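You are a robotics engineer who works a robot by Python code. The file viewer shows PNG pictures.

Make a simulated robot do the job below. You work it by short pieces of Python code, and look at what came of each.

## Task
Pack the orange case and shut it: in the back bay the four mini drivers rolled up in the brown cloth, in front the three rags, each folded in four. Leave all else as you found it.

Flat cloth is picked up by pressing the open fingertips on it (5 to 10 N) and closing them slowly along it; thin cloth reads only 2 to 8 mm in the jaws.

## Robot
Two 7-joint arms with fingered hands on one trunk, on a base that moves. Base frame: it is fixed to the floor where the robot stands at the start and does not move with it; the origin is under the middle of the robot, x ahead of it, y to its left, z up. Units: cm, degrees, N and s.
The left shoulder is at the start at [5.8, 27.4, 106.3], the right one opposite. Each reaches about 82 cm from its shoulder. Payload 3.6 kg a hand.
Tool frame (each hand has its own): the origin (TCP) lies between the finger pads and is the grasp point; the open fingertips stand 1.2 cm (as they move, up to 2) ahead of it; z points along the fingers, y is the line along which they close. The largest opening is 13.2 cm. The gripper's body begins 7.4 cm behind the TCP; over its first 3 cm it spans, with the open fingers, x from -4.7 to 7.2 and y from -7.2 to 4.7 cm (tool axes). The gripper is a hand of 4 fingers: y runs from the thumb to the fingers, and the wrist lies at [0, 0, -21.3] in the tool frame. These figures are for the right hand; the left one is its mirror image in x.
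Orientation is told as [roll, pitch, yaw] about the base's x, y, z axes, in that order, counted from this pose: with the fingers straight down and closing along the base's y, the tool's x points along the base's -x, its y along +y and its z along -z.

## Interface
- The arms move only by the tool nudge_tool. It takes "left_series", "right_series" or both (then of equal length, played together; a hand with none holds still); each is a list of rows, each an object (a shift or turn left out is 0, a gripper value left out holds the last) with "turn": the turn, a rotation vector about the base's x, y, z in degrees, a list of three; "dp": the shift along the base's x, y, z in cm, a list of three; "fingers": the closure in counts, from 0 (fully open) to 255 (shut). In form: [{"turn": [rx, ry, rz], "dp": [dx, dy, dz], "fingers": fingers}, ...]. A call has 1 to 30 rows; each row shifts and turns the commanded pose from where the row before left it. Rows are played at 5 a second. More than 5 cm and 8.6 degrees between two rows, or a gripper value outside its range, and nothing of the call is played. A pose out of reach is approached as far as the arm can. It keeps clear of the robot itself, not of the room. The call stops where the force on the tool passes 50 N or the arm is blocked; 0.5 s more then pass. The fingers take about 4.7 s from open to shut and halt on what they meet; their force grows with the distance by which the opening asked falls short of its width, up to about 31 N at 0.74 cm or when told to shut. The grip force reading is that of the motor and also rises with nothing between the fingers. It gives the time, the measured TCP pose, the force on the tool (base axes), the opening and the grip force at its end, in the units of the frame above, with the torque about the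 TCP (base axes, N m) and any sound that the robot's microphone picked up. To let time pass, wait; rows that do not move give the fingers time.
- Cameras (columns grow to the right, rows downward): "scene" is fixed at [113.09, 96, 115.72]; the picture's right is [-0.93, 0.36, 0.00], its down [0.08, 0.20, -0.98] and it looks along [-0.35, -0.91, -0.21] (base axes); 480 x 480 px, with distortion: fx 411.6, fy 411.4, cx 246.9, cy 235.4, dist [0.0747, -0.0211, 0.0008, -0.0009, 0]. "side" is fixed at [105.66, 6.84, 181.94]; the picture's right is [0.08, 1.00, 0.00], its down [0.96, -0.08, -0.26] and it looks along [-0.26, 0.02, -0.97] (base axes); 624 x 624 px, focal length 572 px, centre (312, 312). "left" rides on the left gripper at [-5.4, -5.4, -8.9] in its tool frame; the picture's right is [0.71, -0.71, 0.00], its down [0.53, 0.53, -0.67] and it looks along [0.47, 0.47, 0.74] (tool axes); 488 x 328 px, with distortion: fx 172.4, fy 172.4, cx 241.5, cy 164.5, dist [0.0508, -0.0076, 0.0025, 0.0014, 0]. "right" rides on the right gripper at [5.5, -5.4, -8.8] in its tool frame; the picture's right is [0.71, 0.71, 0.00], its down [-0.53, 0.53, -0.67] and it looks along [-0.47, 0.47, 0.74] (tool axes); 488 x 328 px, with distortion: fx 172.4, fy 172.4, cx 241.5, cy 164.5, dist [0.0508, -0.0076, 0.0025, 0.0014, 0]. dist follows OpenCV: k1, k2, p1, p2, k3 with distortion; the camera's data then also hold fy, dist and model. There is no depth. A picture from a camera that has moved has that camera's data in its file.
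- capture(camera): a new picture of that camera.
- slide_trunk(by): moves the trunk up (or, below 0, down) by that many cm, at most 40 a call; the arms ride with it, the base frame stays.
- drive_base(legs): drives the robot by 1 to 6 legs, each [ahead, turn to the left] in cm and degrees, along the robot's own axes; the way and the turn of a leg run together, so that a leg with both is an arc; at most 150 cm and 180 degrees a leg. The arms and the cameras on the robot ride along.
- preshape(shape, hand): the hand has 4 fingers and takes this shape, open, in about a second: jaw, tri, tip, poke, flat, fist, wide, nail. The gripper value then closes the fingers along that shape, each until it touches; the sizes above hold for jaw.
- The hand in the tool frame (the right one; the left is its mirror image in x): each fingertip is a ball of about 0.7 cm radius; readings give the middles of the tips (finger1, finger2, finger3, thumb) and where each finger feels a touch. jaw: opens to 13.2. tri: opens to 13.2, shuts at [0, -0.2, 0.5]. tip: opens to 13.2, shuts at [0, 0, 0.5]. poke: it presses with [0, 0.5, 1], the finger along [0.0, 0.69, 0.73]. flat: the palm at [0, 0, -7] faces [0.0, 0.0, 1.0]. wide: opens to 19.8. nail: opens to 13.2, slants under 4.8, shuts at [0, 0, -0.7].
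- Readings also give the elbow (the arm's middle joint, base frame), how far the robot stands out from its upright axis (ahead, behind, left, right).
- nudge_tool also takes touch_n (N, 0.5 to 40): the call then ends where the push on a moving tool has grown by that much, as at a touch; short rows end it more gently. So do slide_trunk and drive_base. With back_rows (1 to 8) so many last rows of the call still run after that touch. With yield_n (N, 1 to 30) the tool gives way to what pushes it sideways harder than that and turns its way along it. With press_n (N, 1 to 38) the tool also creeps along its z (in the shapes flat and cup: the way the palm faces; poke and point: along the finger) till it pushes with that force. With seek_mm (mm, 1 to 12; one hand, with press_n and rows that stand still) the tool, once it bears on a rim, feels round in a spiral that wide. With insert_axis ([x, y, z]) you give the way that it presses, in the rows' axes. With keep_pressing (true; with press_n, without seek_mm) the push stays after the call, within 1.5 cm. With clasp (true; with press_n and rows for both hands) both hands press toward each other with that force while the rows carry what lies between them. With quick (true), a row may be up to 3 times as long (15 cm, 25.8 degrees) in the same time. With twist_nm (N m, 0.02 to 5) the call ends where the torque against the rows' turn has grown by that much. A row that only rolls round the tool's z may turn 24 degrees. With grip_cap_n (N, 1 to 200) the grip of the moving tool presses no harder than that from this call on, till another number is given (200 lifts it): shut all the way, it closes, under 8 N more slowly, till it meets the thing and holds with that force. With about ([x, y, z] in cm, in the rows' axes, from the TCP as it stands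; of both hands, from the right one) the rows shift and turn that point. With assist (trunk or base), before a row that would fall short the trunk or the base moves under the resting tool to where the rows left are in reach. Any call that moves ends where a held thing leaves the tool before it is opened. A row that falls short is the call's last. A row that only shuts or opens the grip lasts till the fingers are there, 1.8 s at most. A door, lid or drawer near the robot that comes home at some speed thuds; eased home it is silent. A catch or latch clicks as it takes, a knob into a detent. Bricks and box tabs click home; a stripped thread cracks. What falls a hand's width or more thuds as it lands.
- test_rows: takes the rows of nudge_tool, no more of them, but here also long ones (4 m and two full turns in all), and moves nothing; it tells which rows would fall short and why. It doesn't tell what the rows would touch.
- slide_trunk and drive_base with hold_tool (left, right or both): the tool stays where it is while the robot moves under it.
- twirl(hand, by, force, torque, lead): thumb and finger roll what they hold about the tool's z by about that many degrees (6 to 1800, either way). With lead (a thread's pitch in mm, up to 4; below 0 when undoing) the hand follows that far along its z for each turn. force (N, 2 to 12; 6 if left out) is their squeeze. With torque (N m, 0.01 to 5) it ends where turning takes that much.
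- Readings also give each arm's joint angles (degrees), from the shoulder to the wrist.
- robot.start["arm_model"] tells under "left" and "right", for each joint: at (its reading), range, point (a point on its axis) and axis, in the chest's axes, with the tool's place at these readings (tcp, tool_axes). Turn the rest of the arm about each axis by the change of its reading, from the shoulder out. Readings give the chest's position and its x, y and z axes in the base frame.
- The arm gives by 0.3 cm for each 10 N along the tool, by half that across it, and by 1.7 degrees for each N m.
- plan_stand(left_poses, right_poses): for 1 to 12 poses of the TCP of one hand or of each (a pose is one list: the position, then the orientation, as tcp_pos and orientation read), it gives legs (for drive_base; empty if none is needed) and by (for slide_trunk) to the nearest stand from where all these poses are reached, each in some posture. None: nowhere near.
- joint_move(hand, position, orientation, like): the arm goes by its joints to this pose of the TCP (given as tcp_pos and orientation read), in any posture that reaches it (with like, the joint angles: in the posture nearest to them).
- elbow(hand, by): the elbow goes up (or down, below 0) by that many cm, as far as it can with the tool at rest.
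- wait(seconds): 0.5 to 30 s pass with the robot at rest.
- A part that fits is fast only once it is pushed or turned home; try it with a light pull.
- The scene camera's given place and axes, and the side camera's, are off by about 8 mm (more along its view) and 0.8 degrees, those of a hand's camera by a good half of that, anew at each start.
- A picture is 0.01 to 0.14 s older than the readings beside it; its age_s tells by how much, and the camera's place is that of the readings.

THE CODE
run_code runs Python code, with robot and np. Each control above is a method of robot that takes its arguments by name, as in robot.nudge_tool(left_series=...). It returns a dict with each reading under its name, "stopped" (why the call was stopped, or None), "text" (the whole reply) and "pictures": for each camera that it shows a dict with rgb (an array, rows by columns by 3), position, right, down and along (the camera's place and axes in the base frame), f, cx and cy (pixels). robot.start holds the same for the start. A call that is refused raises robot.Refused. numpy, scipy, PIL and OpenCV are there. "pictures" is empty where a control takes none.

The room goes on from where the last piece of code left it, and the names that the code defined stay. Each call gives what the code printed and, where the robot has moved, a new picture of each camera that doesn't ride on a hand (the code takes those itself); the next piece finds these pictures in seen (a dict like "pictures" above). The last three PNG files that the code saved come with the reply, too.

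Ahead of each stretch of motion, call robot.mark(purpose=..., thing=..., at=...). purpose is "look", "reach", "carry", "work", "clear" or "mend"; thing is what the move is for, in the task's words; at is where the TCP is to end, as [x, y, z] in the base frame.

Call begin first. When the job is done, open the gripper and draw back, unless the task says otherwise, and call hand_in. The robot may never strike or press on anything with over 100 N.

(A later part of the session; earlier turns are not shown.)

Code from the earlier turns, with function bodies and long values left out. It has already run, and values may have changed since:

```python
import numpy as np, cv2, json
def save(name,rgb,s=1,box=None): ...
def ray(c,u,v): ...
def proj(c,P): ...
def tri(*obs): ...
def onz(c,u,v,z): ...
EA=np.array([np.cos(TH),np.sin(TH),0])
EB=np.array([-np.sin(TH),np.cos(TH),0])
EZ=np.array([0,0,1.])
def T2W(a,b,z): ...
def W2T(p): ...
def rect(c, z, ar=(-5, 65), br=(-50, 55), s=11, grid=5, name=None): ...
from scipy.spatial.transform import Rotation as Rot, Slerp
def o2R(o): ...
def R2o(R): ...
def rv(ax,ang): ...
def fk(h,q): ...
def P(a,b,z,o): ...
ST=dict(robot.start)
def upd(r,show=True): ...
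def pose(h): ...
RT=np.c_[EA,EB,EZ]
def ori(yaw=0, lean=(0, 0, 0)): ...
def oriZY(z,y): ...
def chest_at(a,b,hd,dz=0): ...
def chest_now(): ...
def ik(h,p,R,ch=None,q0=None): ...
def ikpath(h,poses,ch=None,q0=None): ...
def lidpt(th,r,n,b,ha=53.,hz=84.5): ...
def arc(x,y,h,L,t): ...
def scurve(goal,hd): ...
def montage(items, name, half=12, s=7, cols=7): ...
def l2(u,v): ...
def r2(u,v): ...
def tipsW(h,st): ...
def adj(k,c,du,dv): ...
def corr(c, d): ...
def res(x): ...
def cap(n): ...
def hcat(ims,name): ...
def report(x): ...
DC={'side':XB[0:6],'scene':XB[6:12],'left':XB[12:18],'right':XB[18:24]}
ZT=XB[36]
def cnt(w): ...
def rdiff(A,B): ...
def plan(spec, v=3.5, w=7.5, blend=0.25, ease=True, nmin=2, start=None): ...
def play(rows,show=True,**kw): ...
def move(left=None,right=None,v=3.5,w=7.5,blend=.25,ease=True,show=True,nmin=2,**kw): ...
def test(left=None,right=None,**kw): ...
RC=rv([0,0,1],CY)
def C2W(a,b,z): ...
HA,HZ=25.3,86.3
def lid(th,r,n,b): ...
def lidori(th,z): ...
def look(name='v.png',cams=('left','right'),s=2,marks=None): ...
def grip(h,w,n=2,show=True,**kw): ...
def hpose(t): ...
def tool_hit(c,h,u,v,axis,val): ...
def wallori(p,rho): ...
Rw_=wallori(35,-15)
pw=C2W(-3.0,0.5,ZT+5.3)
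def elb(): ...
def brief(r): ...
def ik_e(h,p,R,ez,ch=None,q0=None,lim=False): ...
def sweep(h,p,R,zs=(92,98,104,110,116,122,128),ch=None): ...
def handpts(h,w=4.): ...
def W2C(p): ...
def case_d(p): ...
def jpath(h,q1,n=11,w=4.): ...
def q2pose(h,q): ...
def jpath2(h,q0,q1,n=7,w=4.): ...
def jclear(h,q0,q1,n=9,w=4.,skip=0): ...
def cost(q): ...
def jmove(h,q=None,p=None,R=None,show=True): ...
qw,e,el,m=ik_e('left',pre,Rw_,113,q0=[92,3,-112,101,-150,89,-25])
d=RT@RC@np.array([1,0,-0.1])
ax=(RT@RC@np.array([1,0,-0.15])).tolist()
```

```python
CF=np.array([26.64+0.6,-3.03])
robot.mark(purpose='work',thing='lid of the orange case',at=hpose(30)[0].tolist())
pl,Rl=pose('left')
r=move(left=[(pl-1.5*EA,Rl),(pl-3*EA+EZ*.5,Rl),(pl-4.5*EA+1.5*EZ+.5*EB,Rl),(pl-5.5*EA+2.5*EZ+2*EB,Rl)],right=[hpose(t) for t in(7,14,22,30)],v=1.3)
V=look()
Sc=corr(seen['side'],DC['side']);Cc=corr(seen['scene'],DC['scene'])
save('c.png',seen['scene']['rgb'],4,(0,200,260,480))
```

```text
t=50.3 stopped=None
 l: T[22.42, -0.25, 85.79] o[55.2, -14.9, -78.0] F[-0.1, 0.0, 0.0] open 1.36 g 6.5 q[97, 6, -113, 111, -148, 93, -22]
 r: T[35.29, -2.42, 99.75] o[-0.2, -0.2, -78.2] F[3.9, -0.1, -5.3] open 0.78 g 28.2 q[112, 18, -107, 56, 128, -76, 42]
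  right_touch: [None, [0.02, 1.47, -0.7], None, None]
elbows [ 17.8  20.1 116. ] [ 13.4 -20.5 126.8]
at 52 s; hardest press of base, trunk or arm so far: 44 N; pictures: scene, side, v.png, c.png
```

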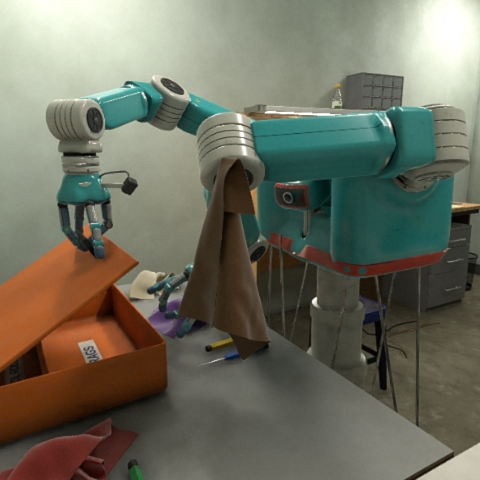

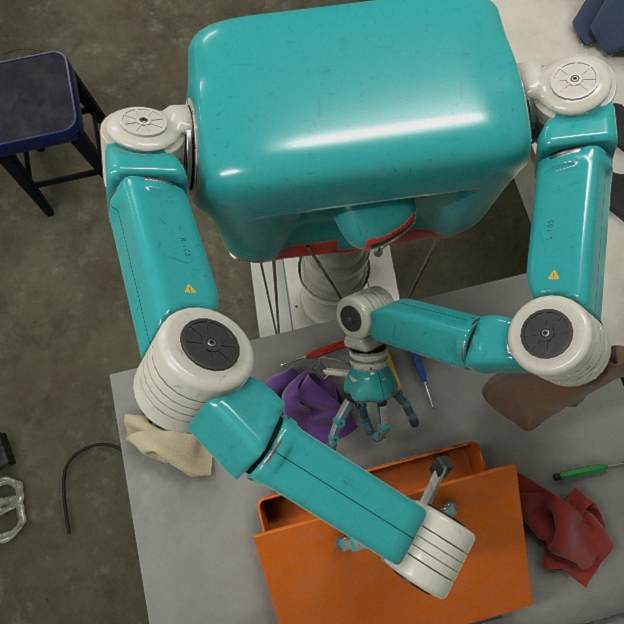

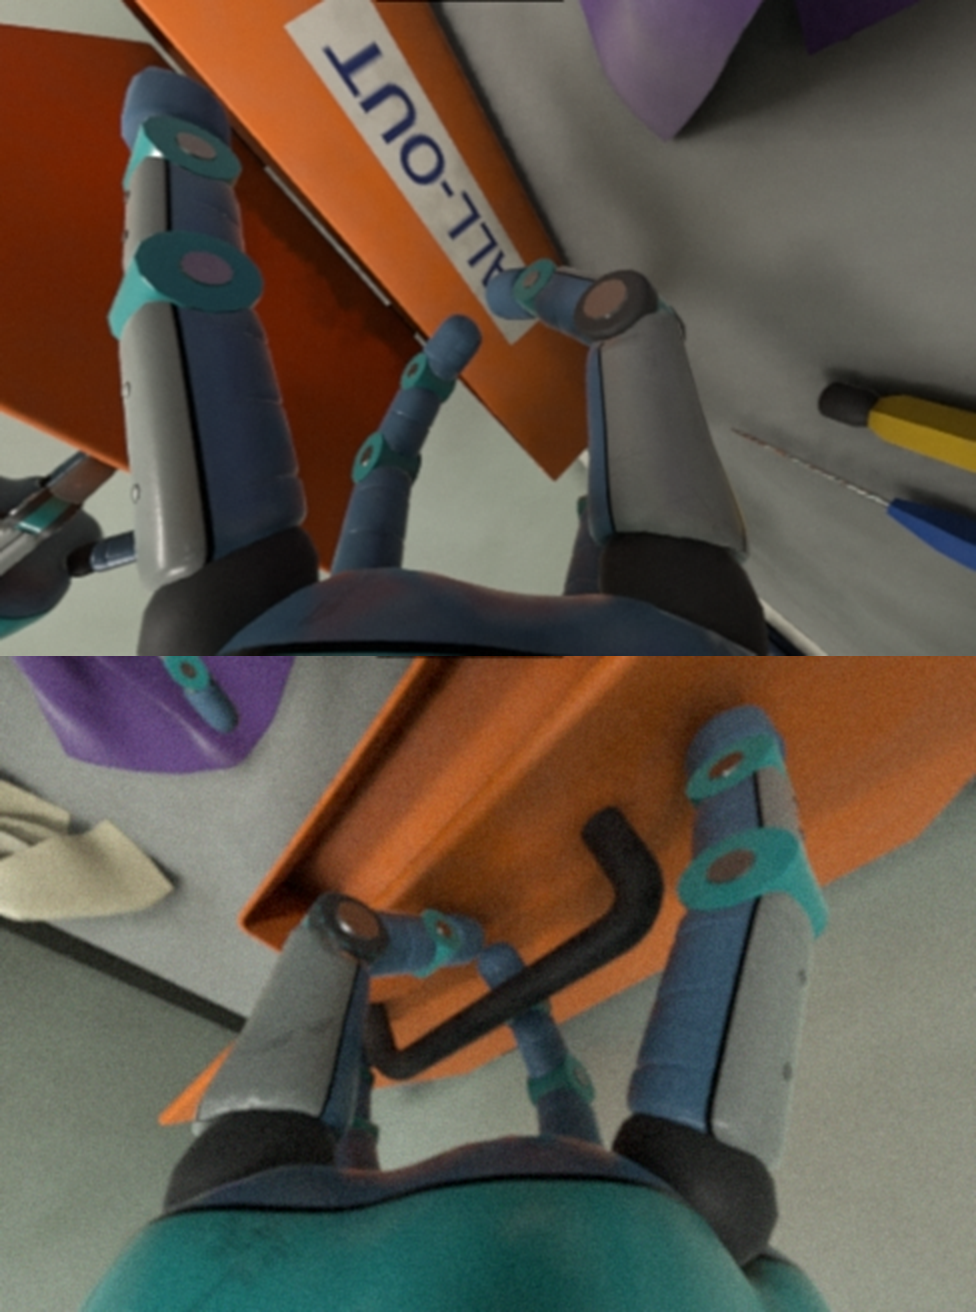

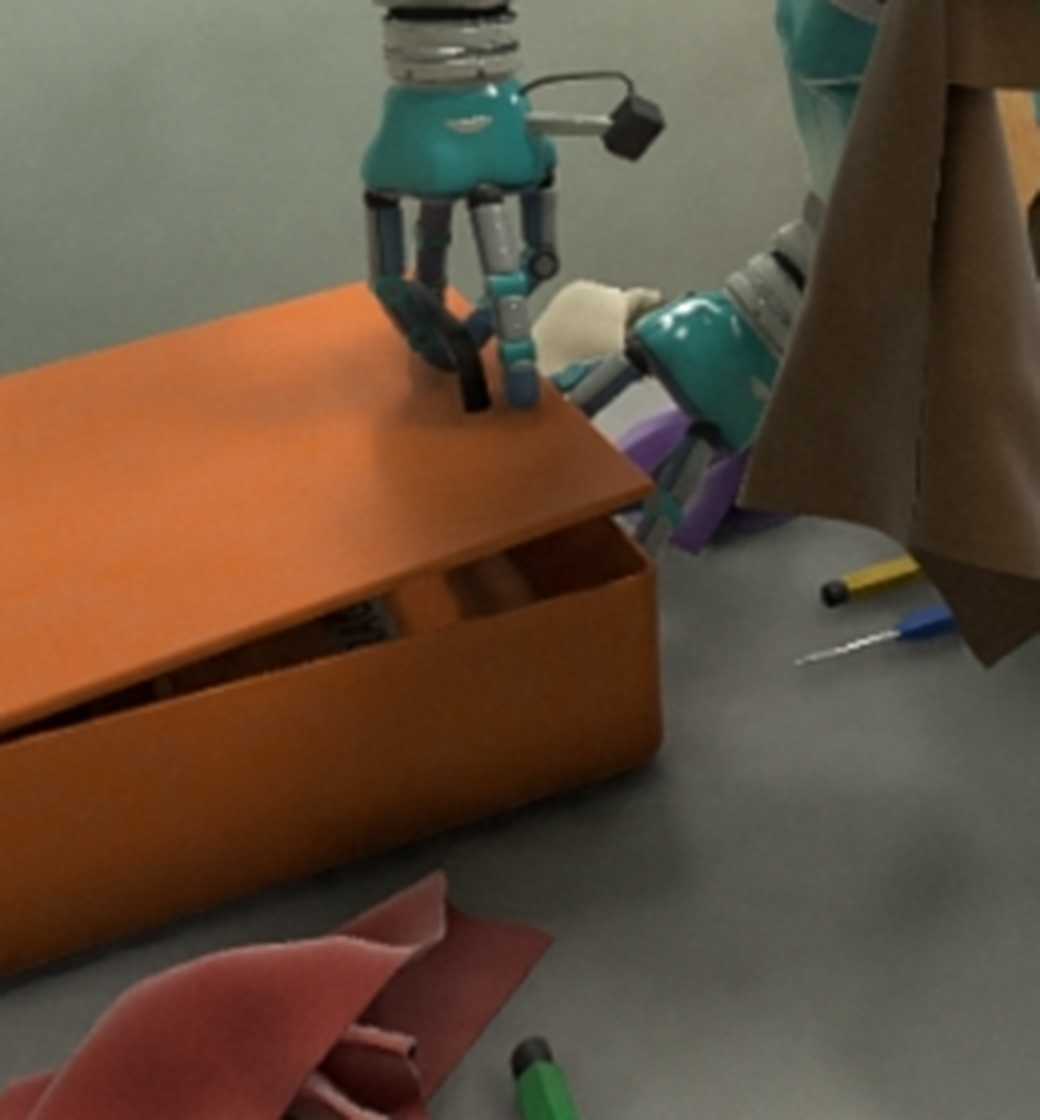

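```python
Sc,Cc=cap('side'),cap('scene')
pts={'lidL':((516,465),(139,262)),'lidR':((253.5,536),None),'boxL':((480,442),(167,342))}
it=[]
for k,(a,b) in pts.items():
    it.append((k+'S',Sc,*a))
    if b: it.append((k+'C',Cc,*b));print(k,W2T(tri((Sc,*a),(Cc,*b))[0]).round(2))
montage(it,'m.png')
p=tri((Sc,516,465),(Cc,139,262))[0];print(W2T(onz(Sc,253.5,536,p[2])))
rect(Sc,86.3,ar=(20,58),br=(-26,22),s=20,grid=2,name='t.png')
print(ST['left_fingertips'],ST['right_fingertips'])
```

```text
lidL [31.27 15.94 99.95]
boxL [27.56 16.03 86.44]
[ 31.81786489 -21.10458279  99.95466193]
[[-8.95, -0.06, -0.4], [-0.02, -0.13, -0.28], [8.91, 0.05, -0.41], [0.02, -0.89, 0.04]] [[7.94, 0.03, 0.27], [0.03, 0.72, 0.46], [-7.9, -0.06, 0.18], [-0.06, -0.62, 0.07]]
at 55 s; hardest press of base, trunk or arm so far: 44 N; pictures: m.png, t.png
```

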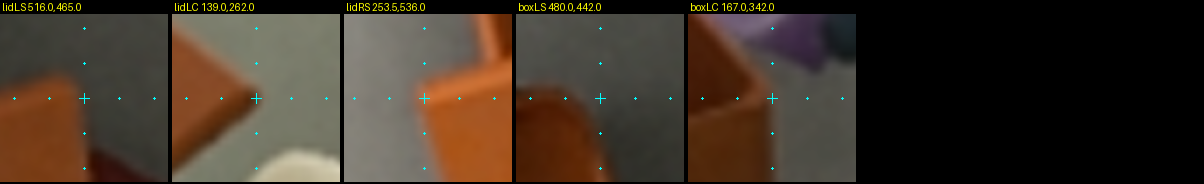

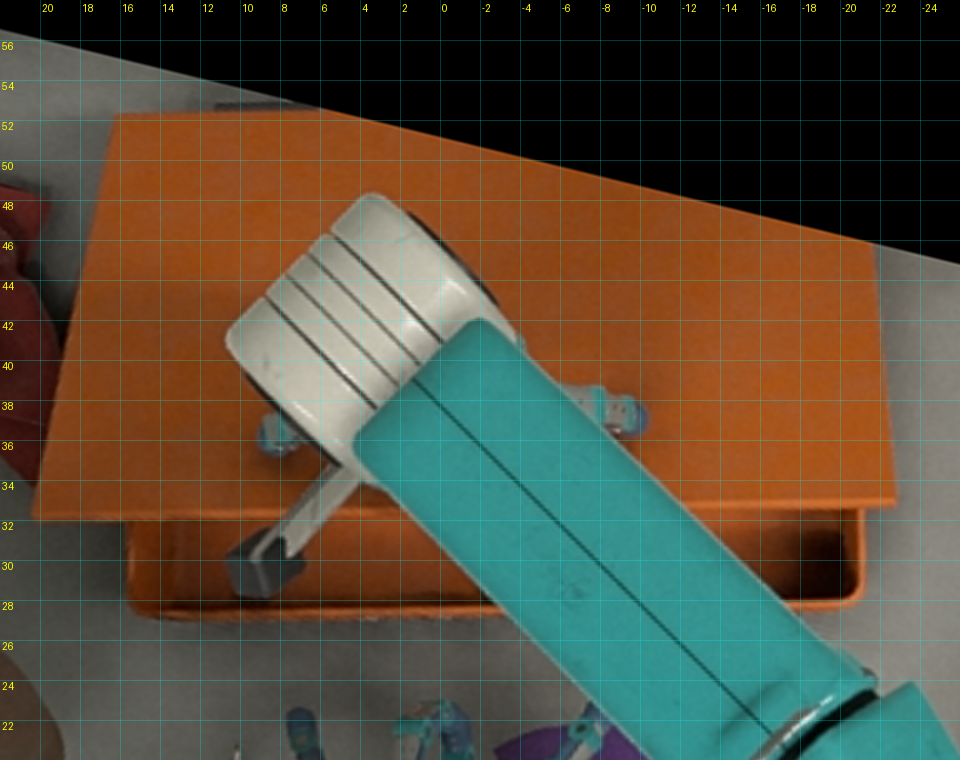

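```python
CY=1.0;RC=rv([0,0,1],CY);CF=np.array([27.45,-2.75])
print(W2T(lid(32,25.3,.3,18.4)))
ZL={32:(.52,-.78,-.34),50:(.48,-.78,-.42),70:(.45,-.78,-.44),90:(.45,-.8,-.4),102:(.45,-.8,-.4)}
def fork(t,n=0.25):
    k=sorted(ZL);z=[np.interp(t,k,[ZL[a][j] for a in k]) for j in range(3)]
    return lid(t,22.3,n,16.0),lidori(t,z)
pf,Rf=fork(32);psb=pf-6.5*Rf[:,2]
sweep('left',psb,Rf,zs=(104,110,116,122,128))
q=ik_e('left',psb,Rf,110,q0=[70,70,-80,120,-170,30,-70])[0]
ikpath('left',[(psb,Rf)]+[fork(t) for t in(32,45,60,75,90,102)],q0=q)
```

```text
[31.13162494 15.71706584 99.96137181]
left [ 30.2  18.4 100.5]
   elbow [  2.  58. 104.] [  27   66  -29  127 -117   30 -145] err 0.0 margin 17
   elbow [  3.  59. 110.] [  38   75  -46  128 -127   19 -128] err 0.0 margin 16
   elbow [  5.  59. 116.] [  57   82  -70  128 -164   11  -86] err 0.0 margin -0
   elbow [  7.  57. 122.] [  84   83 -103  129 -222   15  -24] err 0.0 margin -58
   elbow [  9.  53. 128.] [ 108   76 -134  128 -242   27    3] err 0.0 margin -78
l [ 30.2  18.4 100.5] err 0.0 0.0 [  38   75  -46  128 -128   19 -128] elbow [  3.  59. 110.]
l [33.7 13.4 98.3] err 0.0 0.0 [  43   62  -49  119 -132   24 -129] elbow [  8.  55. 106.]
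l [ 36.9  13.4 102.2] err 0.0 0.0 [  53   63  -49  113 -112   28 -132] elbow [ 10.  54. 109.]
l [ 41.5  13.5 105.7] err 0.0 0.0 [  59   58  -46  100  -94   36 -137] elbow [ 13.  51. 110.]
l [ 46.9  13.6 107.9] err 0.0 0.0 [  64   52  -44   84  -84   42 -139] elbow [ 15.  48. 111.]
l [ 52.7  13.7 108.6] err 0.0 0.0 [  69   43  -41   63  -76   47 -141] elbow [ 18.  43. 111.]
l [ 57.3  13.8 108.1] err 0.0 0.0 [  76   33  -38   37  -71   53 -145] elbow [ 20.  37. 113.]
at 55 s; hardest press of base, trunk or arm so far: 44 N; pictures: none, as the robot has not moved
```

```python
LIDTH=32
def case_d(p):
    q=W2C(p);d=np.abs(q-[12.5,0,82.1])-[12.6,18.5,4.25];d1=np.linalg.norm(np.maximum(d,0))+min(d.max(),0)
    t=np.radians(LIDTH);u=np.array([q[0]-HA,q[2]-HZ]);l=np.array([u@[-np.cos(t),np.sin(t)],q[1],u@[np.sin(t),np.cos(t)]])
    d=np.abs(l-[12.7,0,.25])-[12.7,18.5,.35];return min(d1,np.linalg.norm(np.maximum(d,0))+min(d.max(),0))
qs=ik_e('left',psb,Rf,112,q0=[38,75,-46,128,-127,19,-128])[0];print(qs.round())
q0=np.array(ST['left_joint angles']);jpath('left',qs,11,2)
```

```text
[  44.   78.  -53.  128. -135.   15. -119.]
[22.4 -0.2 85.9] elbow [ 18.  20. 116.] case 2.9 table 5.2 other 13.8
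[21.8  0.1 84.5] elbow [ 19.  24. 114.] case 3.2 table 3.9 other 14.4
[21.6  0.3 83.9] elbow [ 20.  29. 113.] case 3.3 table 3.1 other 14.4
[22.   0.6 84.3] elbow [ 20.  33. 111.] case 2.9 table 2.9 other 12.3
[22.9  1.5 85.4] elbow [ 19.  38. 110.] case 1.9 table 3.2 other 10.8
[24.3  2.9 87.1] elbow [ 18.  42. 109.] case 0.9 table 4.1 other 9.9
[26.   5.1 89.2] elbow [ 15.  47. 109.] case -1.4 table 5.6 other 8.0
[27.7  8.  91.7] elbow [ 13.  50. 109.] case -0.8 table 7.7 other 6.1
[29.1 11.3 94.4] elbow [ 10.  54. 109.] case 0.2 table 10.6 other 6.3
[30.  14.9 97.4] elbow [  7.  57. 110.] case 0.1 table 14.1 other 7.2
[ 30.2  18.4 100.5] elbow [  4.  59. 112.] case 1.9 table 18.3 other 9.7
at 55 s; hardest press of base, trunk or arm so far: 44 N; pictures: none, as the robot has not moved
```

```python
def via_search(h,q0,q1,w0=2,w1=4.5,n=150,need=2.5,seed=0,sp=5,sr=15):
    rng=np.random.default_rng(seed);out=[];qm=(q0+q1)/2;pm,Rm=q2pose(h,qm);cp,cR=chest_now();ez=(cR@fk(h,qm)[2][3]+cp)[2]
    for i in range(n):
        p=pm+rng.normal(0,sp,3);R=Rot.from_rotvec(np.radians(rng.normal(0,sr,3))).as_matrix()@Rm
        q,e,el,m=ik_e(h,p,R,ez+rng.normal(2,3),q0=qm)
        if e>.05 or m<8: continue
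        c=min(jclear(h,q0,q,8,w0,1)[0],jclear(h,q,q1,8,w1)[0]);L=np.linalg.norm(q-q0)+np.linalg.norm(q-q1)
        out.append((min(c,need)*50-L,round(c,1),round(L),q,W2T(p).round(),el.round()))
    out.sort(key=lambda r:-r[0])
    for r in out[:3]:print(r[1],r[2],r[3].round(),r[4],r[5])
    return out[0][3]
psb=pf-7.5*Rf[:,2];qs=ik_e('left',psb,Rf,112,q0=qs)[0]
qv=via_search('left',q0,qs,2,2)
jpath('left',qv,6,2);jpath2('left',qv,qs,7,2)
```

```text
1.7 193 [  44.   69.  -61.  136. -114.   21. -130.] [17. 10. 95.] [  6.  57. 108.]
1.5 191 [  54.   66.  -76.  125. -100.   35. -103.] [18. 14. 85.] [  9.  55. 110.]
1.1 178 [  65.   65.  -87.  126. -133.   33.  -95.] [23. 14. 86.] [ 12.  53. 112.]
[22.4 -0.2 85.9] elbow [ 18.  20. 116.] case 2.9 table 5.2 other 13.8
[18.7  1.3 82.2] elbow [ 20.  28. 113.] case 6.1 table 2.2 other 16.5
[15.7  2.  82.3] elbow [ 19.  36. 109.] case 7.7 table 1.1 other 13.9
[14.9  3.2 85.3] elbow [ 16.  44. 107.] case 8.2 table 2.0 other 14.2
[15.9  6.  89.9] elbow [ 12.  51. 106.] case 6.8 table 5.1 other 15.5
[17.4 10.3 95. ] elbow [  6.  57. 108.] case 4.2 table 10.4 other 14.4
[17.4 10.3 95. ] elbow [  6.  57. 108.] case 4.2 table 10.4 other 14.4
[19.8 11.6 95.7] elbow [  6.  57. 108.] case 3.3 table 11.4 other 13.1
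[22.  13.  96.5] elbow [  5.  58. 109.] case 4.6 table 12.6 other 11.6
[24.1 14.4 97.4] elbow [  5.  58. 110.] case 4.7 table 13.9 other 10.4
[26.1 16.  98.5] elbow [  4.  59. 111.] case 2.7 table 15.3 other 10.0
[28.  17.5 99.6] elbow [  3.  59. 111.] case 1.7 table 16.9 other 10.3
[ 29.7  19.2 100.9] elbow [  3.  60. 112.] case 2.8 table 18.6 other 10.5
at 55 s; hardest press of base, trunk or arm so far: 44 N; pictures: none, as the robot has not moved
```

```python
Rl=pose('left')[1];sl=Slerp([0,1],Rot.from_matrix([Rl,Rf]))
Lp=[(T2W(22,6,93),sl(.55).as_matrix(),4.5),(T2W(25,19,99.5),sl(.95).as_matrix()),(psb,Rf)]
def cclear(h,wps,w=4.5):
    rows=plan({h:wps})[h+'_series'];p,R=pose(h);H=handpts(h,w);o='left' if h=='right' else 'right';po,Ro=pose(o);Ho=handpts(o,ST[o+'_opening']);Po=po+Ho[:,:3]@Ro.T;out=[]
    for r in rows:
        p=p+r['dp'];R=Rot.from_rotvec(np.radians(r['turn'])).as_matrix()@R;Pw=p+H[:,:3]@R.T
        out.append((round(min(case_d(a)-r for a,r in zip(Pw,H[:,3])),1),round((Pw[:,2]-H[:,3]).min()-ZT,1),round((np.linalg.norm(Pw[:,None]-Po[None],axis=2)-H[:,3:4]-Ho[:,3]).min(),1)))
    o=np.array(out);print('case',o[:,0].tolist(),'\ntable',o[:,1].min(),'other',o[:,2].min())
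cclear('left',Lp)
test(left=Lp);test(left=Lp+[fork(t) for t in(32,50,70,90,100)])
```

```text
case [2.7, 3.7, 2.9, 2.7, 3.2, 4.5, 4.9, 4.1, 3.9, 3.5, 3.3, 3.4] 
table 5.1 other 9.4
12 rows: left hand would fall short: row 4, 5, 6, 7, 8, 9, 10, 11, 12 (row 4: joint 5 at its end (1 is at the shoulder); short by 0.9 cm and 2.0 degrees; another posture of the arm reaches the last pose; with assist the robot looks for a place from which the rows are in reach)
left fingertips at the last pose, as now bent (base frame): [[101.0, 32.2, 104.1], [105.0, 38.3, 101.0], [109.7, 43.8, 97.5], [104.8, 38.1, 100.2]]
22 rows: left hand would fall short: row 4, 5, 6, 7, 8, 9, 10, 11, 17, 18, 19, 20, 21, 22 (row 4: the arm would meet the robot's body; short by 1.5 cm and 4.0 degrees; another posture of the arm reaches the last pose; with assist the robot looks for a place from which the rows are in reach)
left fingertips at the last pose, as now bent (base frame): [[134.6, 34.3, 115.0], [132.4, 37.2, 108.3], [131.2, 39.3, 101.1], [132.0, 36.6, 108.2]]
at 58 s; hardest press of base, trunk or arm so far: 44 N; pictures: scene, side
```

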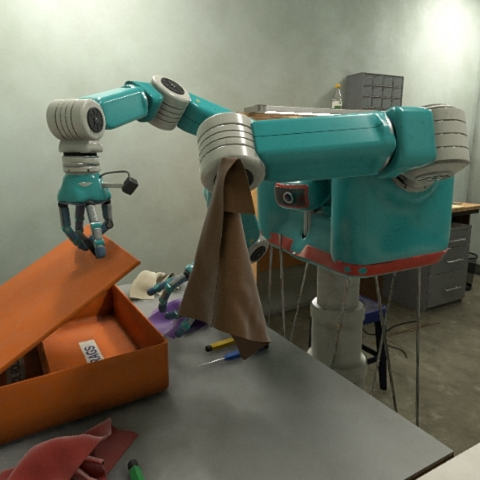

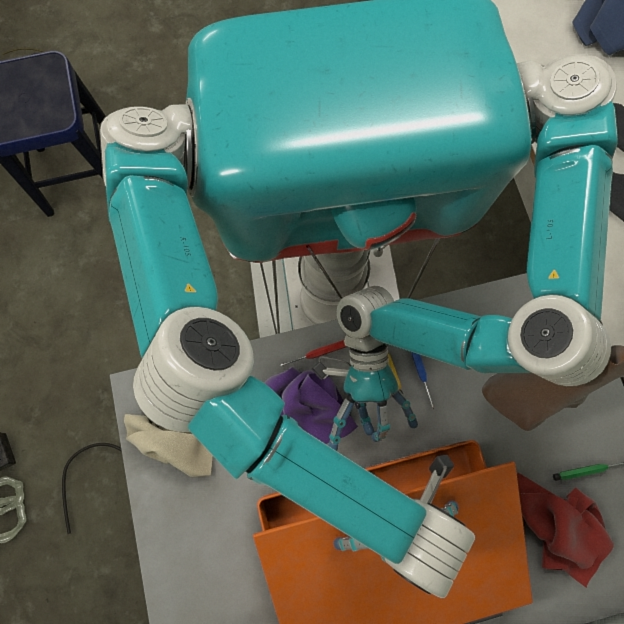

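```python
Rv=oriZY((.42,-.52,-.74),(.8,-.1,.5));pv=T2W(21.5,9,93)
Lp=[(T2W(21.5,3,89.5),Slerp([0,1],Rot.from_matrix([Rl,Rv]))(.6).as_matrix(),4.5),(pv,Rv)]
cclear('left',Lp);r=test(left=Lp)
for ez in(112,120):
    q,e,el,m=ik_e('left',pv,Rv,ez,q0=[80,50,-90,128,-135,60,-70]);print(q.round(),el.round(),m,jclear('left',q,qs,9,4.5)[0])
```

```text
case [2.6, 3.2, 3.7, 3.2, 2.9, 3.3, 3.6] 
table 4.9 other 10.3
7 rows: every row is in reach
left fingertips at the last pose, as now bent (base frame): [[97.4, 20.0, 95.6], [99.5, 26.8, 93.3], [100.6, 33.2, 89.7], [97.6, 26.6, 91.8]]
[  69.   56.  -76.  137. -140.   60.  -83.] [ 15.  49. 112.] 7.2927916261801045 0.2369976299499562
[  88.   57.  -98.  137. -146.   50.  -66.] [ 16.  47. 120.] 7.216157029767288 0.8084959750444747
at 60 s; hardest press of base, trunk or arm so far: 44 N; pictures: scene, side
```

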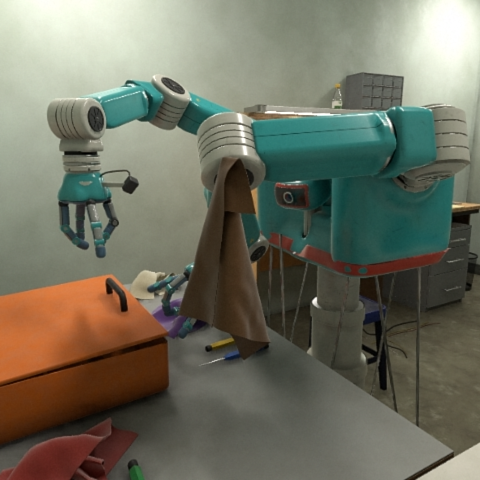

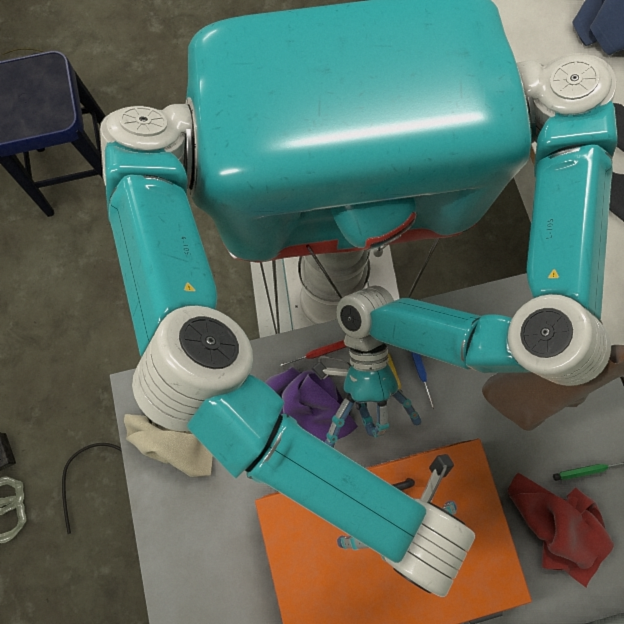

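```python
r=upd(robot.wait(seconds=0.5));print(r['text'])
V=look();Cc=cap('scene');save('c.png',Cc['rgb'],4,(0,160,260,440))
```

```text
t=62.6 stopped=None
 l: T[22.39, -0.25, 85.8] o[55.2, -15.0, -78.0] F[0.0, -0.1, 0.3] open 1.33 g 17.8 q[97, 6, -113, 111, -148, 93, -22]
 r: T[35.14, -2.38, 99.88] o[-0.1, -0.2, -78.2] F[-0.2, 0.1, -0.1] open 1.17 g 3.1 q[113, 19, -107, 56, 128, -76, 42]
  left_mean force: [-0.01, -0.03, 0.31]
  right_mean force: [-0.17, 0.03, -0.09]
elbows [ 17.8  20.1 116. ] [ 13.3 -20.6 126.9]
time: 62.6
left_tcp_pos: [101.15, 17.79, 85.8]
left_orientation: [55.2, -15.0, -78.0]
left_force: [0.0, -0.1, 0.3]
left_mean force: [-0.01, -0.03, 0.31]
left_wrist_torque: [0.04, 0.03, 0.02]
left_opening: 1.33
left_grasp_force: 17.8
left_shape: tip
left_fingertips: [[-7.21, 0.04, 0.58], [-0.02, 0.61, 0.12], [7.13, 0.03, 0.5], [0.02, -1.47, 0.27]]
left_joint angles: [96.8, 6.3, -112.6, 110.8, -147.6, 92.7, -21.7]
left_elbow: [93.39, 37.2, 115.99]
right_tcp_pos: [114.07, 17.71, 99.88]
right_orientation: [-0.1, -0.2, -78.2]
right_force: [-0.2, 0.1, -0.1]
right_mean force: [-0.17, 0.03, -0.09]
right_wrist_torque: [-0.01, -0.02, 0.01]
right_opening: 1.17
right_grasp_force: 3.1
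right_shape: tip
right_fingertips: [[7.48, -0.05, 0.46], [0.09, 0.09, -0.23], [-7.51, 0.0, 0.35], [-0.01, -0.91, 0.06]]
right_joint angles: [112.7, 18.7, -107.3, 56.1, 127.5, -75.6, 41.9]
right_elbow: [95.42, -3.72, 126.88]
trunk travel left (down, up): [-42.6, 25.0]
robot x, y, heading: [60.25, 16.32, 3.7]
stands out: [59.0, 26.0, 35.0, 34.0]
chest position: [60.74, 16.31, 114.85]
chest axes: [[0.9975, 0.065, -0.0294], [-0.065, 0.9979, 0.0], [0.0293, 0.0019, 0.9996]]
hardest press of base, trunk or arm so far: 44 N
stops so far: 1
at 65 s; hardest press of base, trunk or arm so far: 44 N; pictures: scene, side, v.png, c.png
```

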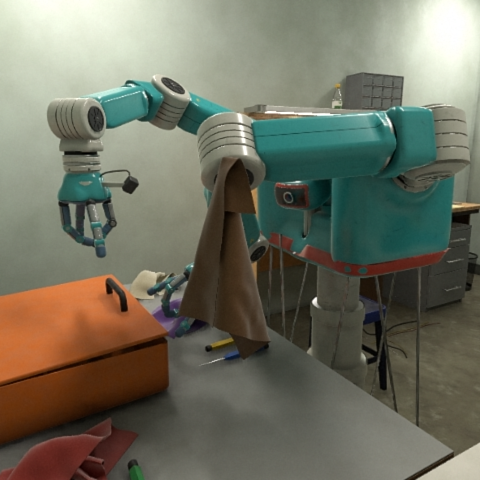

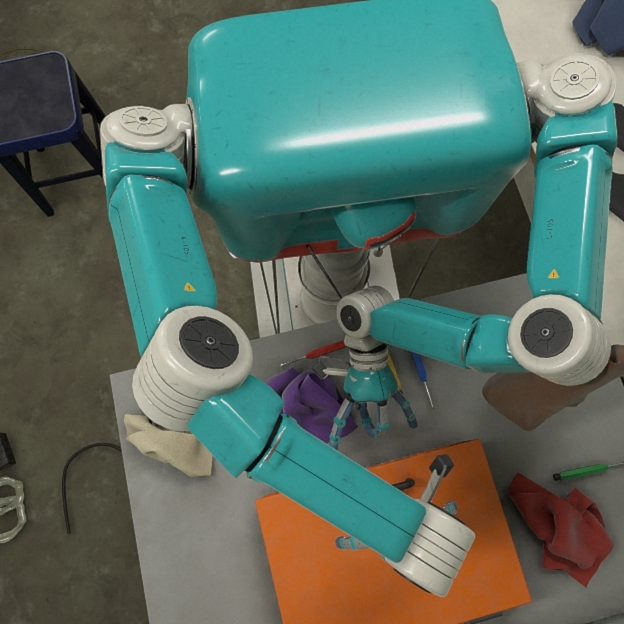

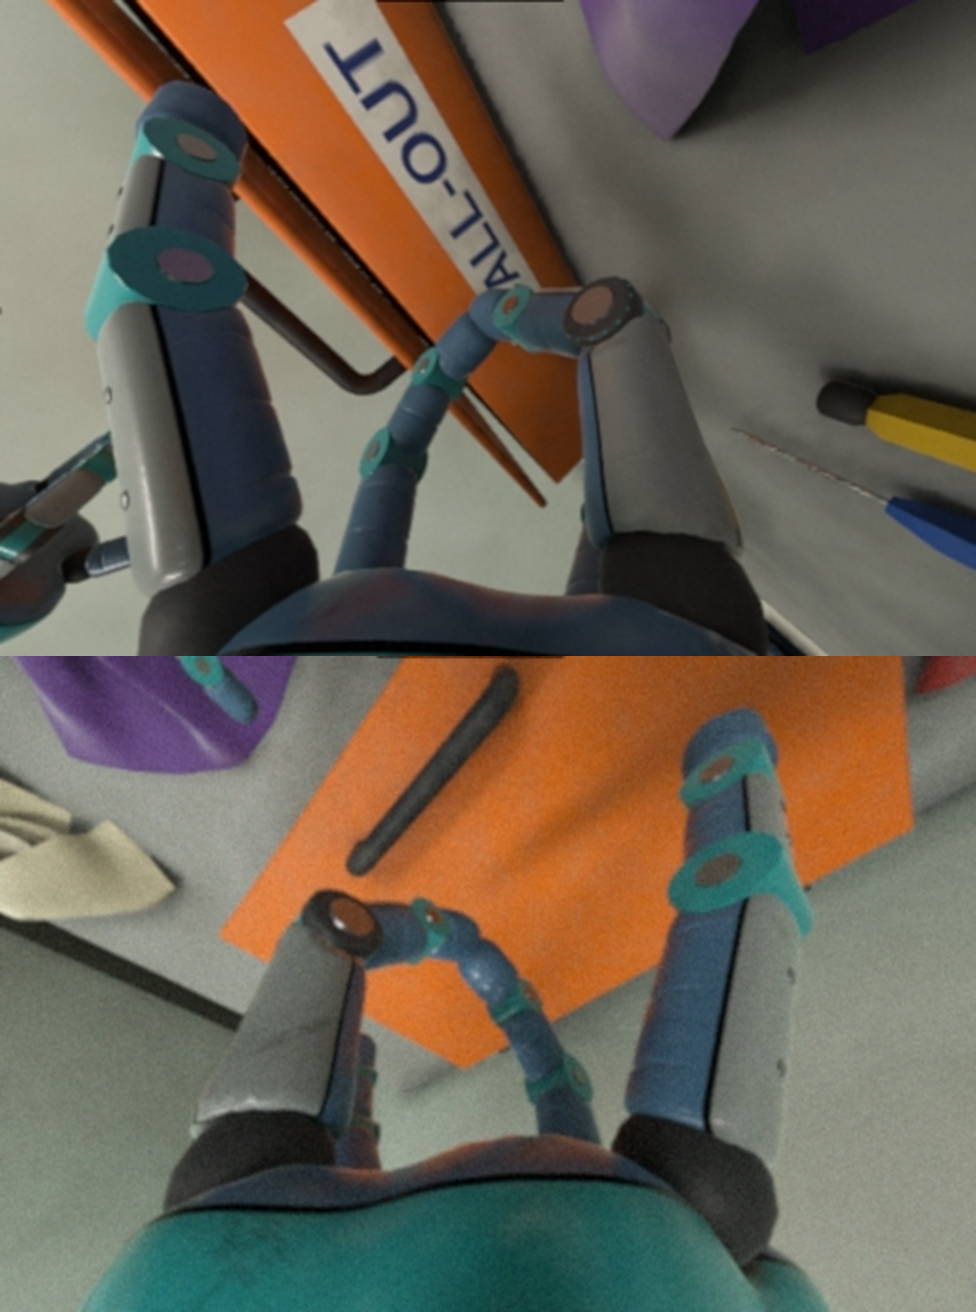

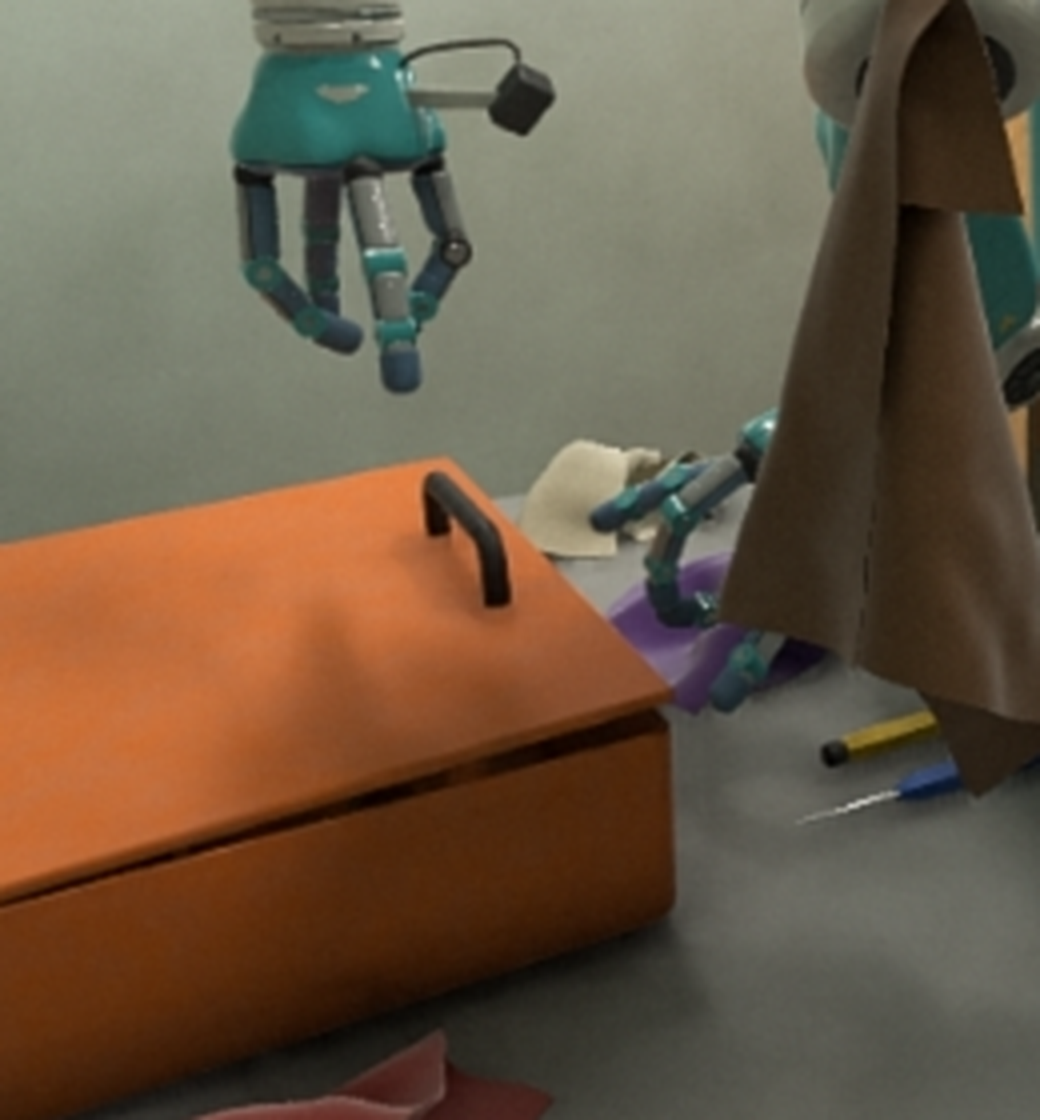

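```python
LIDTH=2
pL=T2W(36,27,99)
sweep('left',pL,ori(-50),zs=(116,122,126,130,134))
Lp=[(T2W(21.5,5,90),oriZY((.5,-.3,-.8),(.85,0,.5)),4.0),(T2W(26,19,96),ori(-65)),(pL,ori(-50))]
cclear('left',Lp);r=test(left=Lp)
```

```text
left [36. 27. 99.]
   elbow [ 16.  47. 116.] [ 76  55 -58  87 -92  99 -89] err 0.0 margin 16
   elbow [ 16.  47. 122.] [ 90  60 -81  87 -80  86 -89] err 0.0 margin 29
   elbow [ 15.  46. 126.] [100  60 -98  87 -71  77 -92] err 0.0 margin 38
   elbow [ 15.  44. 130.] [ 112   57 -116   87  -60   67  -96] err 0.0 margin 31
   elbow [ 14.  40. 134.] [ 123   50 -136   86  -44   57 -105] err 0.0 margin 11
case [2.2, 2.3, 2.7, 3.3, 3.6, 3.9, 4.3, 4.8, 5.5, 6.5, 7.8, 8.6, 9.7, 10.7, 11.7, 12.0] 
table 4.9 other 5.4
16 rows: every row is in reach
left fingertips at the last pose, as now bent (base frame): [[115.8, 42.1, 98.5], [110.3, 47.0, 99.2], [104.8, 51.7, 98.4], [109.6, 46.1, 98.8]]
at 68 s; hardest press of base, trunk or arm so far: 44 N; pictures: scene, side
```

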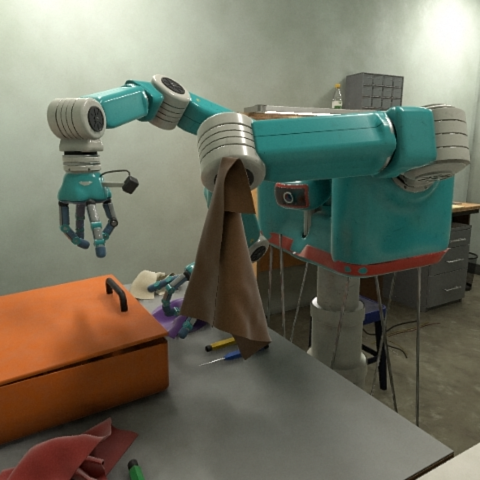

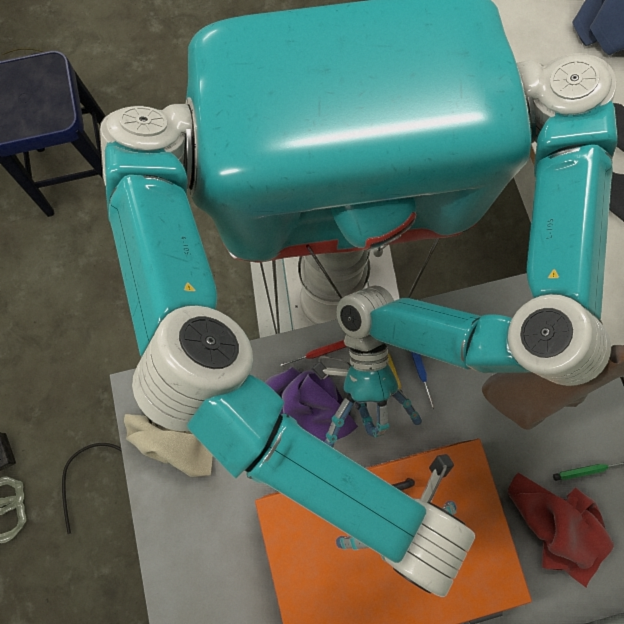

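```python
pL=T2W(37,24,100);Lp[-1]=(pL,ori(-45))
robot.mark(purpose='mend',thing='brown cloth caught at the left elbow',at=pL.tolist())
pr,Rr=pose('right')
r=move(left=Lp,right=[(pr,Rr,4.5),(pr,Rr),(pr,Rr)])
e=W2T(ST['left_elbow'])[2]
if e<128: upd(robot.elbow(hand='left',by=131-e))
V=look()
```

```text
t=72.3 stopped=None
 l: T[36.98, 24.05, 100.03] o[0.1, -0.1, -36.0] F[0.2, 0.0, 0.4] open 4.09 g 0.1 q[111, 53, -112, 83, -60, 71, -90]
 r: T[35.12, -2.39, 99.9] o[-0.1, -0.2, -78.2] F[-0.3, 0.1, 0.1] open 4.53 g 0.2 q[113, 19, -107, 56, 128, -76, 42]
elbows [ 15.7  42.1 129.6] [ 13.3 -20.6 126.9]
at 74 s; hardest press of base, trunk or arm so far: 44 N; pictures: scene, side, v.png
```

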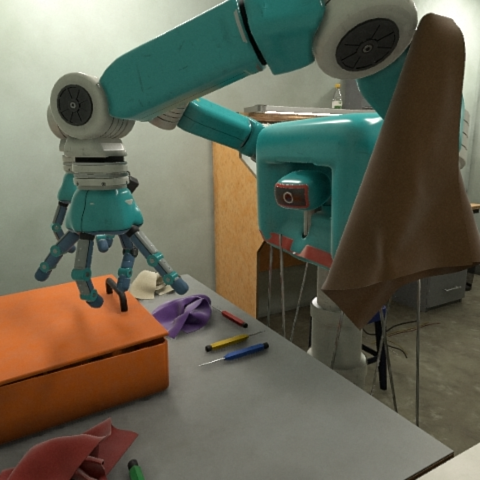

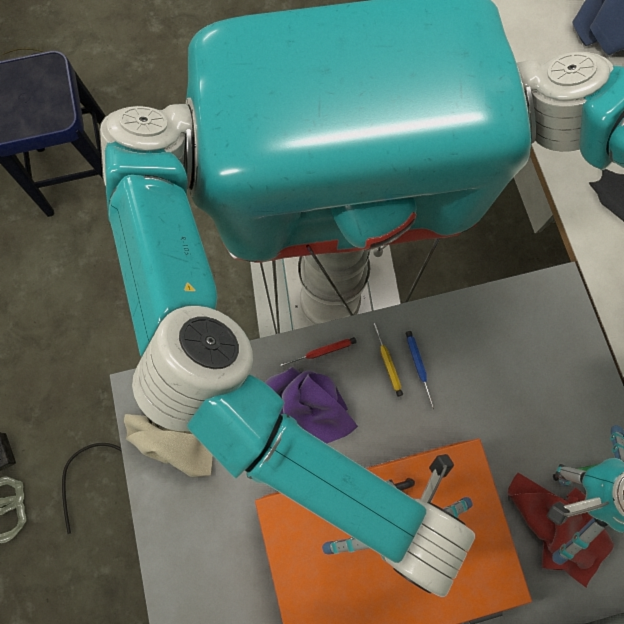

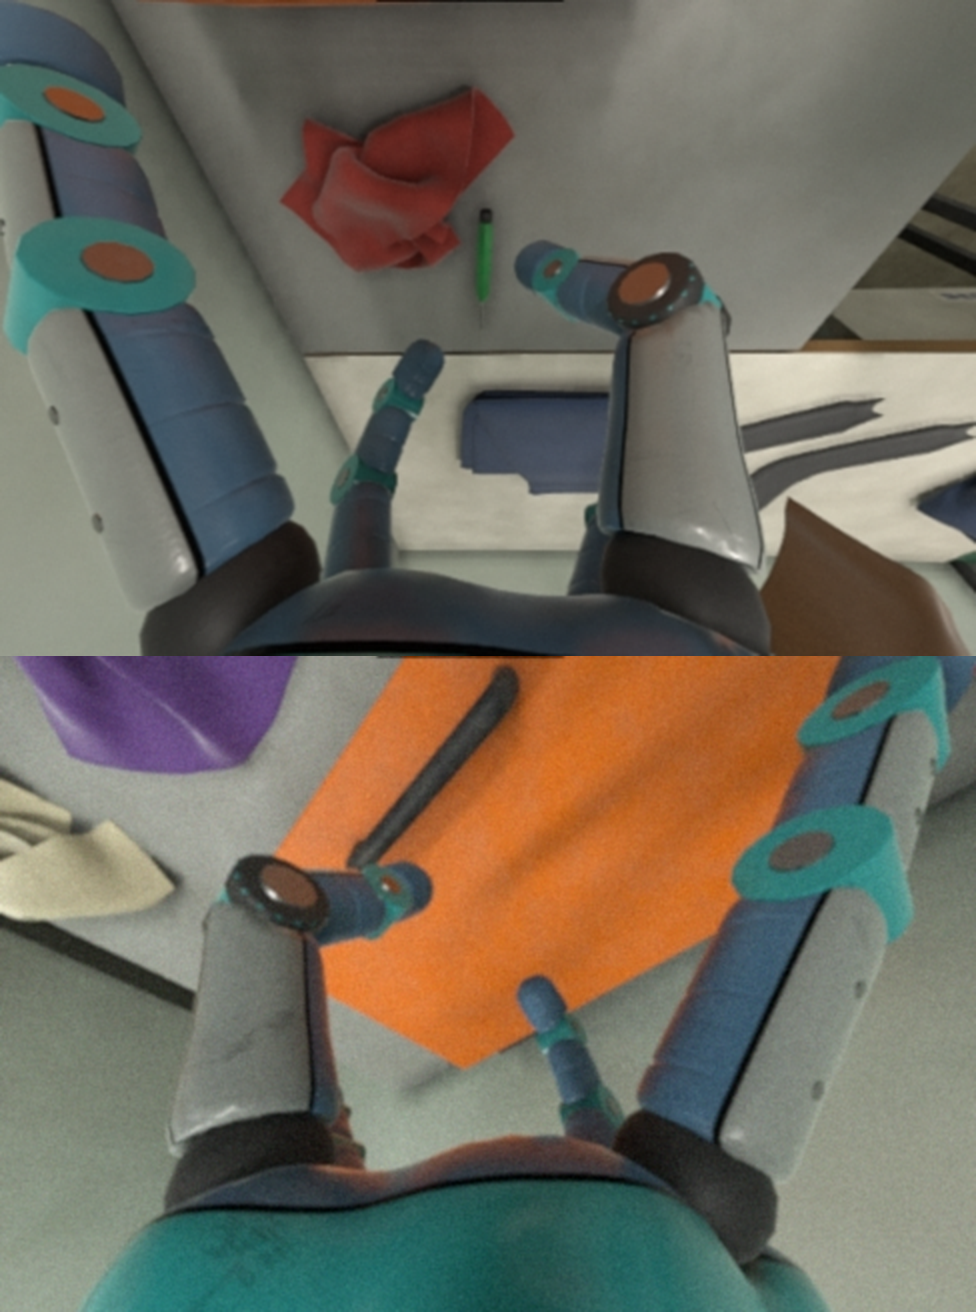

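```python
V=look('v.png',('scene','left'),s=2)
Cc,Lc=V['scene'],V['left']
for a in((323,290),(360,328)):
    for b in((395,249),(466,290)):
        p,e=tri((Cc,*a),(Lc,*b));print(a,b,W2T(p).round(1),e)
print(W2T(onz(Cc,437,15,130)))
```

```text
(323, 290) (395, 249) [16.9 39.9 99.5] [0.91, 0.91]
(323, 290) (466, 290) [ 15.   38.6 101.4] [1.77, 1.77]
(360, 328) (395, 249) [14.3 43.8 96.8] [0.2, 0.2]
(360, 328) (466, 290) [12.2 42.4 99.2] [3.35, 3.35]
[  4.20757414  42.15892858 130.        ]
at 77 s; hardest press of base, trunk or arm so far: 44 N; pictures: v.png
```

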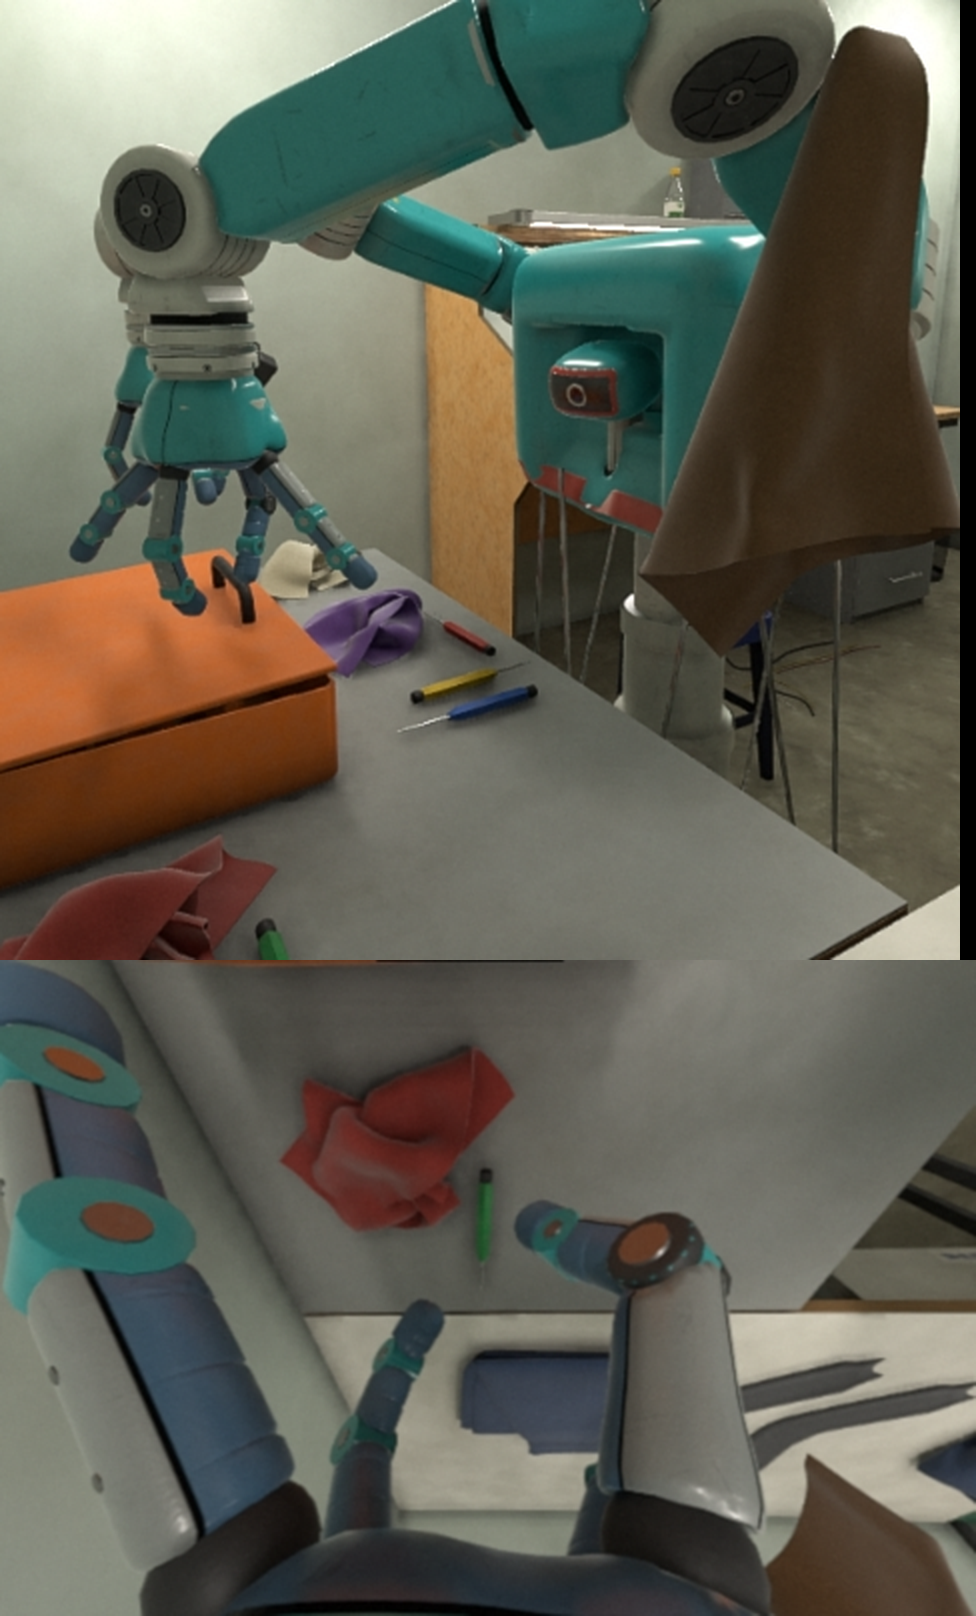

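```python
sweep('left',T2W(45,8,107),ori(-45,(0,-20,0)),zs=(126,130,134))
for sgn in(1,-1):
    Rg=oriZY((.1,.78,.6),(0,sgn*.6,-sgn*.78))
    print(sgn)
    q=None
    sl=Slerp([0,1],Rot.from_matrix([pose('right')[1],Rg]))
    ps=[(T2W(*(np.array([35,-2.4,100])*(1-s)+s*np.array([16,22,97]))),sl(s).as_matrix()) for s in(.25,.5,.75,1)]+[(T2W(16,30,102),Rg)]
    ikpath('right',ps)
```

```text
left [ 45.   8. 107.]
   elbow [ 19.  30. 126.] [106  29 -87  58 -86  79 -79] err 0.0 margin 36
   elbow [ 17.  28. 130.] [ 116   28 -108   58  -67   68  -82] err 0.0 margin 39
   elbow [ 14.  23. 134.] [ 129   19 -141   57  -30   54  -95] err 0.0 margin 6
1
r [30.2  3.7 99.2] err 0.0 0.0 [101  19 -95  50 147 -79  46] elbow [ 15. -23. 121.]
r [25.5  9.8 98.5] err 0.0 0.0 [ 84  21 -84  59 163 -68  52] elbow [ 15. -27. 113.]
r [20.7 15.9 97.8] err 0.0 0.0 [ 56  14 -64  70 163 -53  55] elbow [  9. -27.  98.]
r [16. 22. 97.] err 0.0 0.0 [ 27  -8 -52  69 163 -47  46] elbow [ -4. -17.  88.]
r [ 16.  30. 102.] err 0.0 0.0 [ 33 -20 -50  60 163 -42  44] elbow [ -2. -11.  91.]
-1
r [30.2  3.7 99.2] err 0.0 0.0 [ 110   36 -101  100   89  -36   73] elbow [ 12. -30. 128.]
r [25.5  9.8 98.5] err 0.0 0.0 [ 70  34 -74 116  23 -40  88] elbow [ 11. -35. 108.]
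r [20.7 15.9 97.8] err 0.0 0.0 [ 36  16 -60 105  -8  -7  67] elbow [  1. -30.  90.]
r [16. 22. 97.] err 0.0 0.0 [ 29  -6 -56  69  -9  47  42] elbow [ -3. -18.  88.]
r [ 16.  30. 102.] err 0.0 0.0 [ 36 -18 -54  60  -9  42  39] elbow [ -1. -11.  91.]
at 77 s; hardest press of base, trunk or arm so far: 44 N; pictures: none, as the robot has not moved
```

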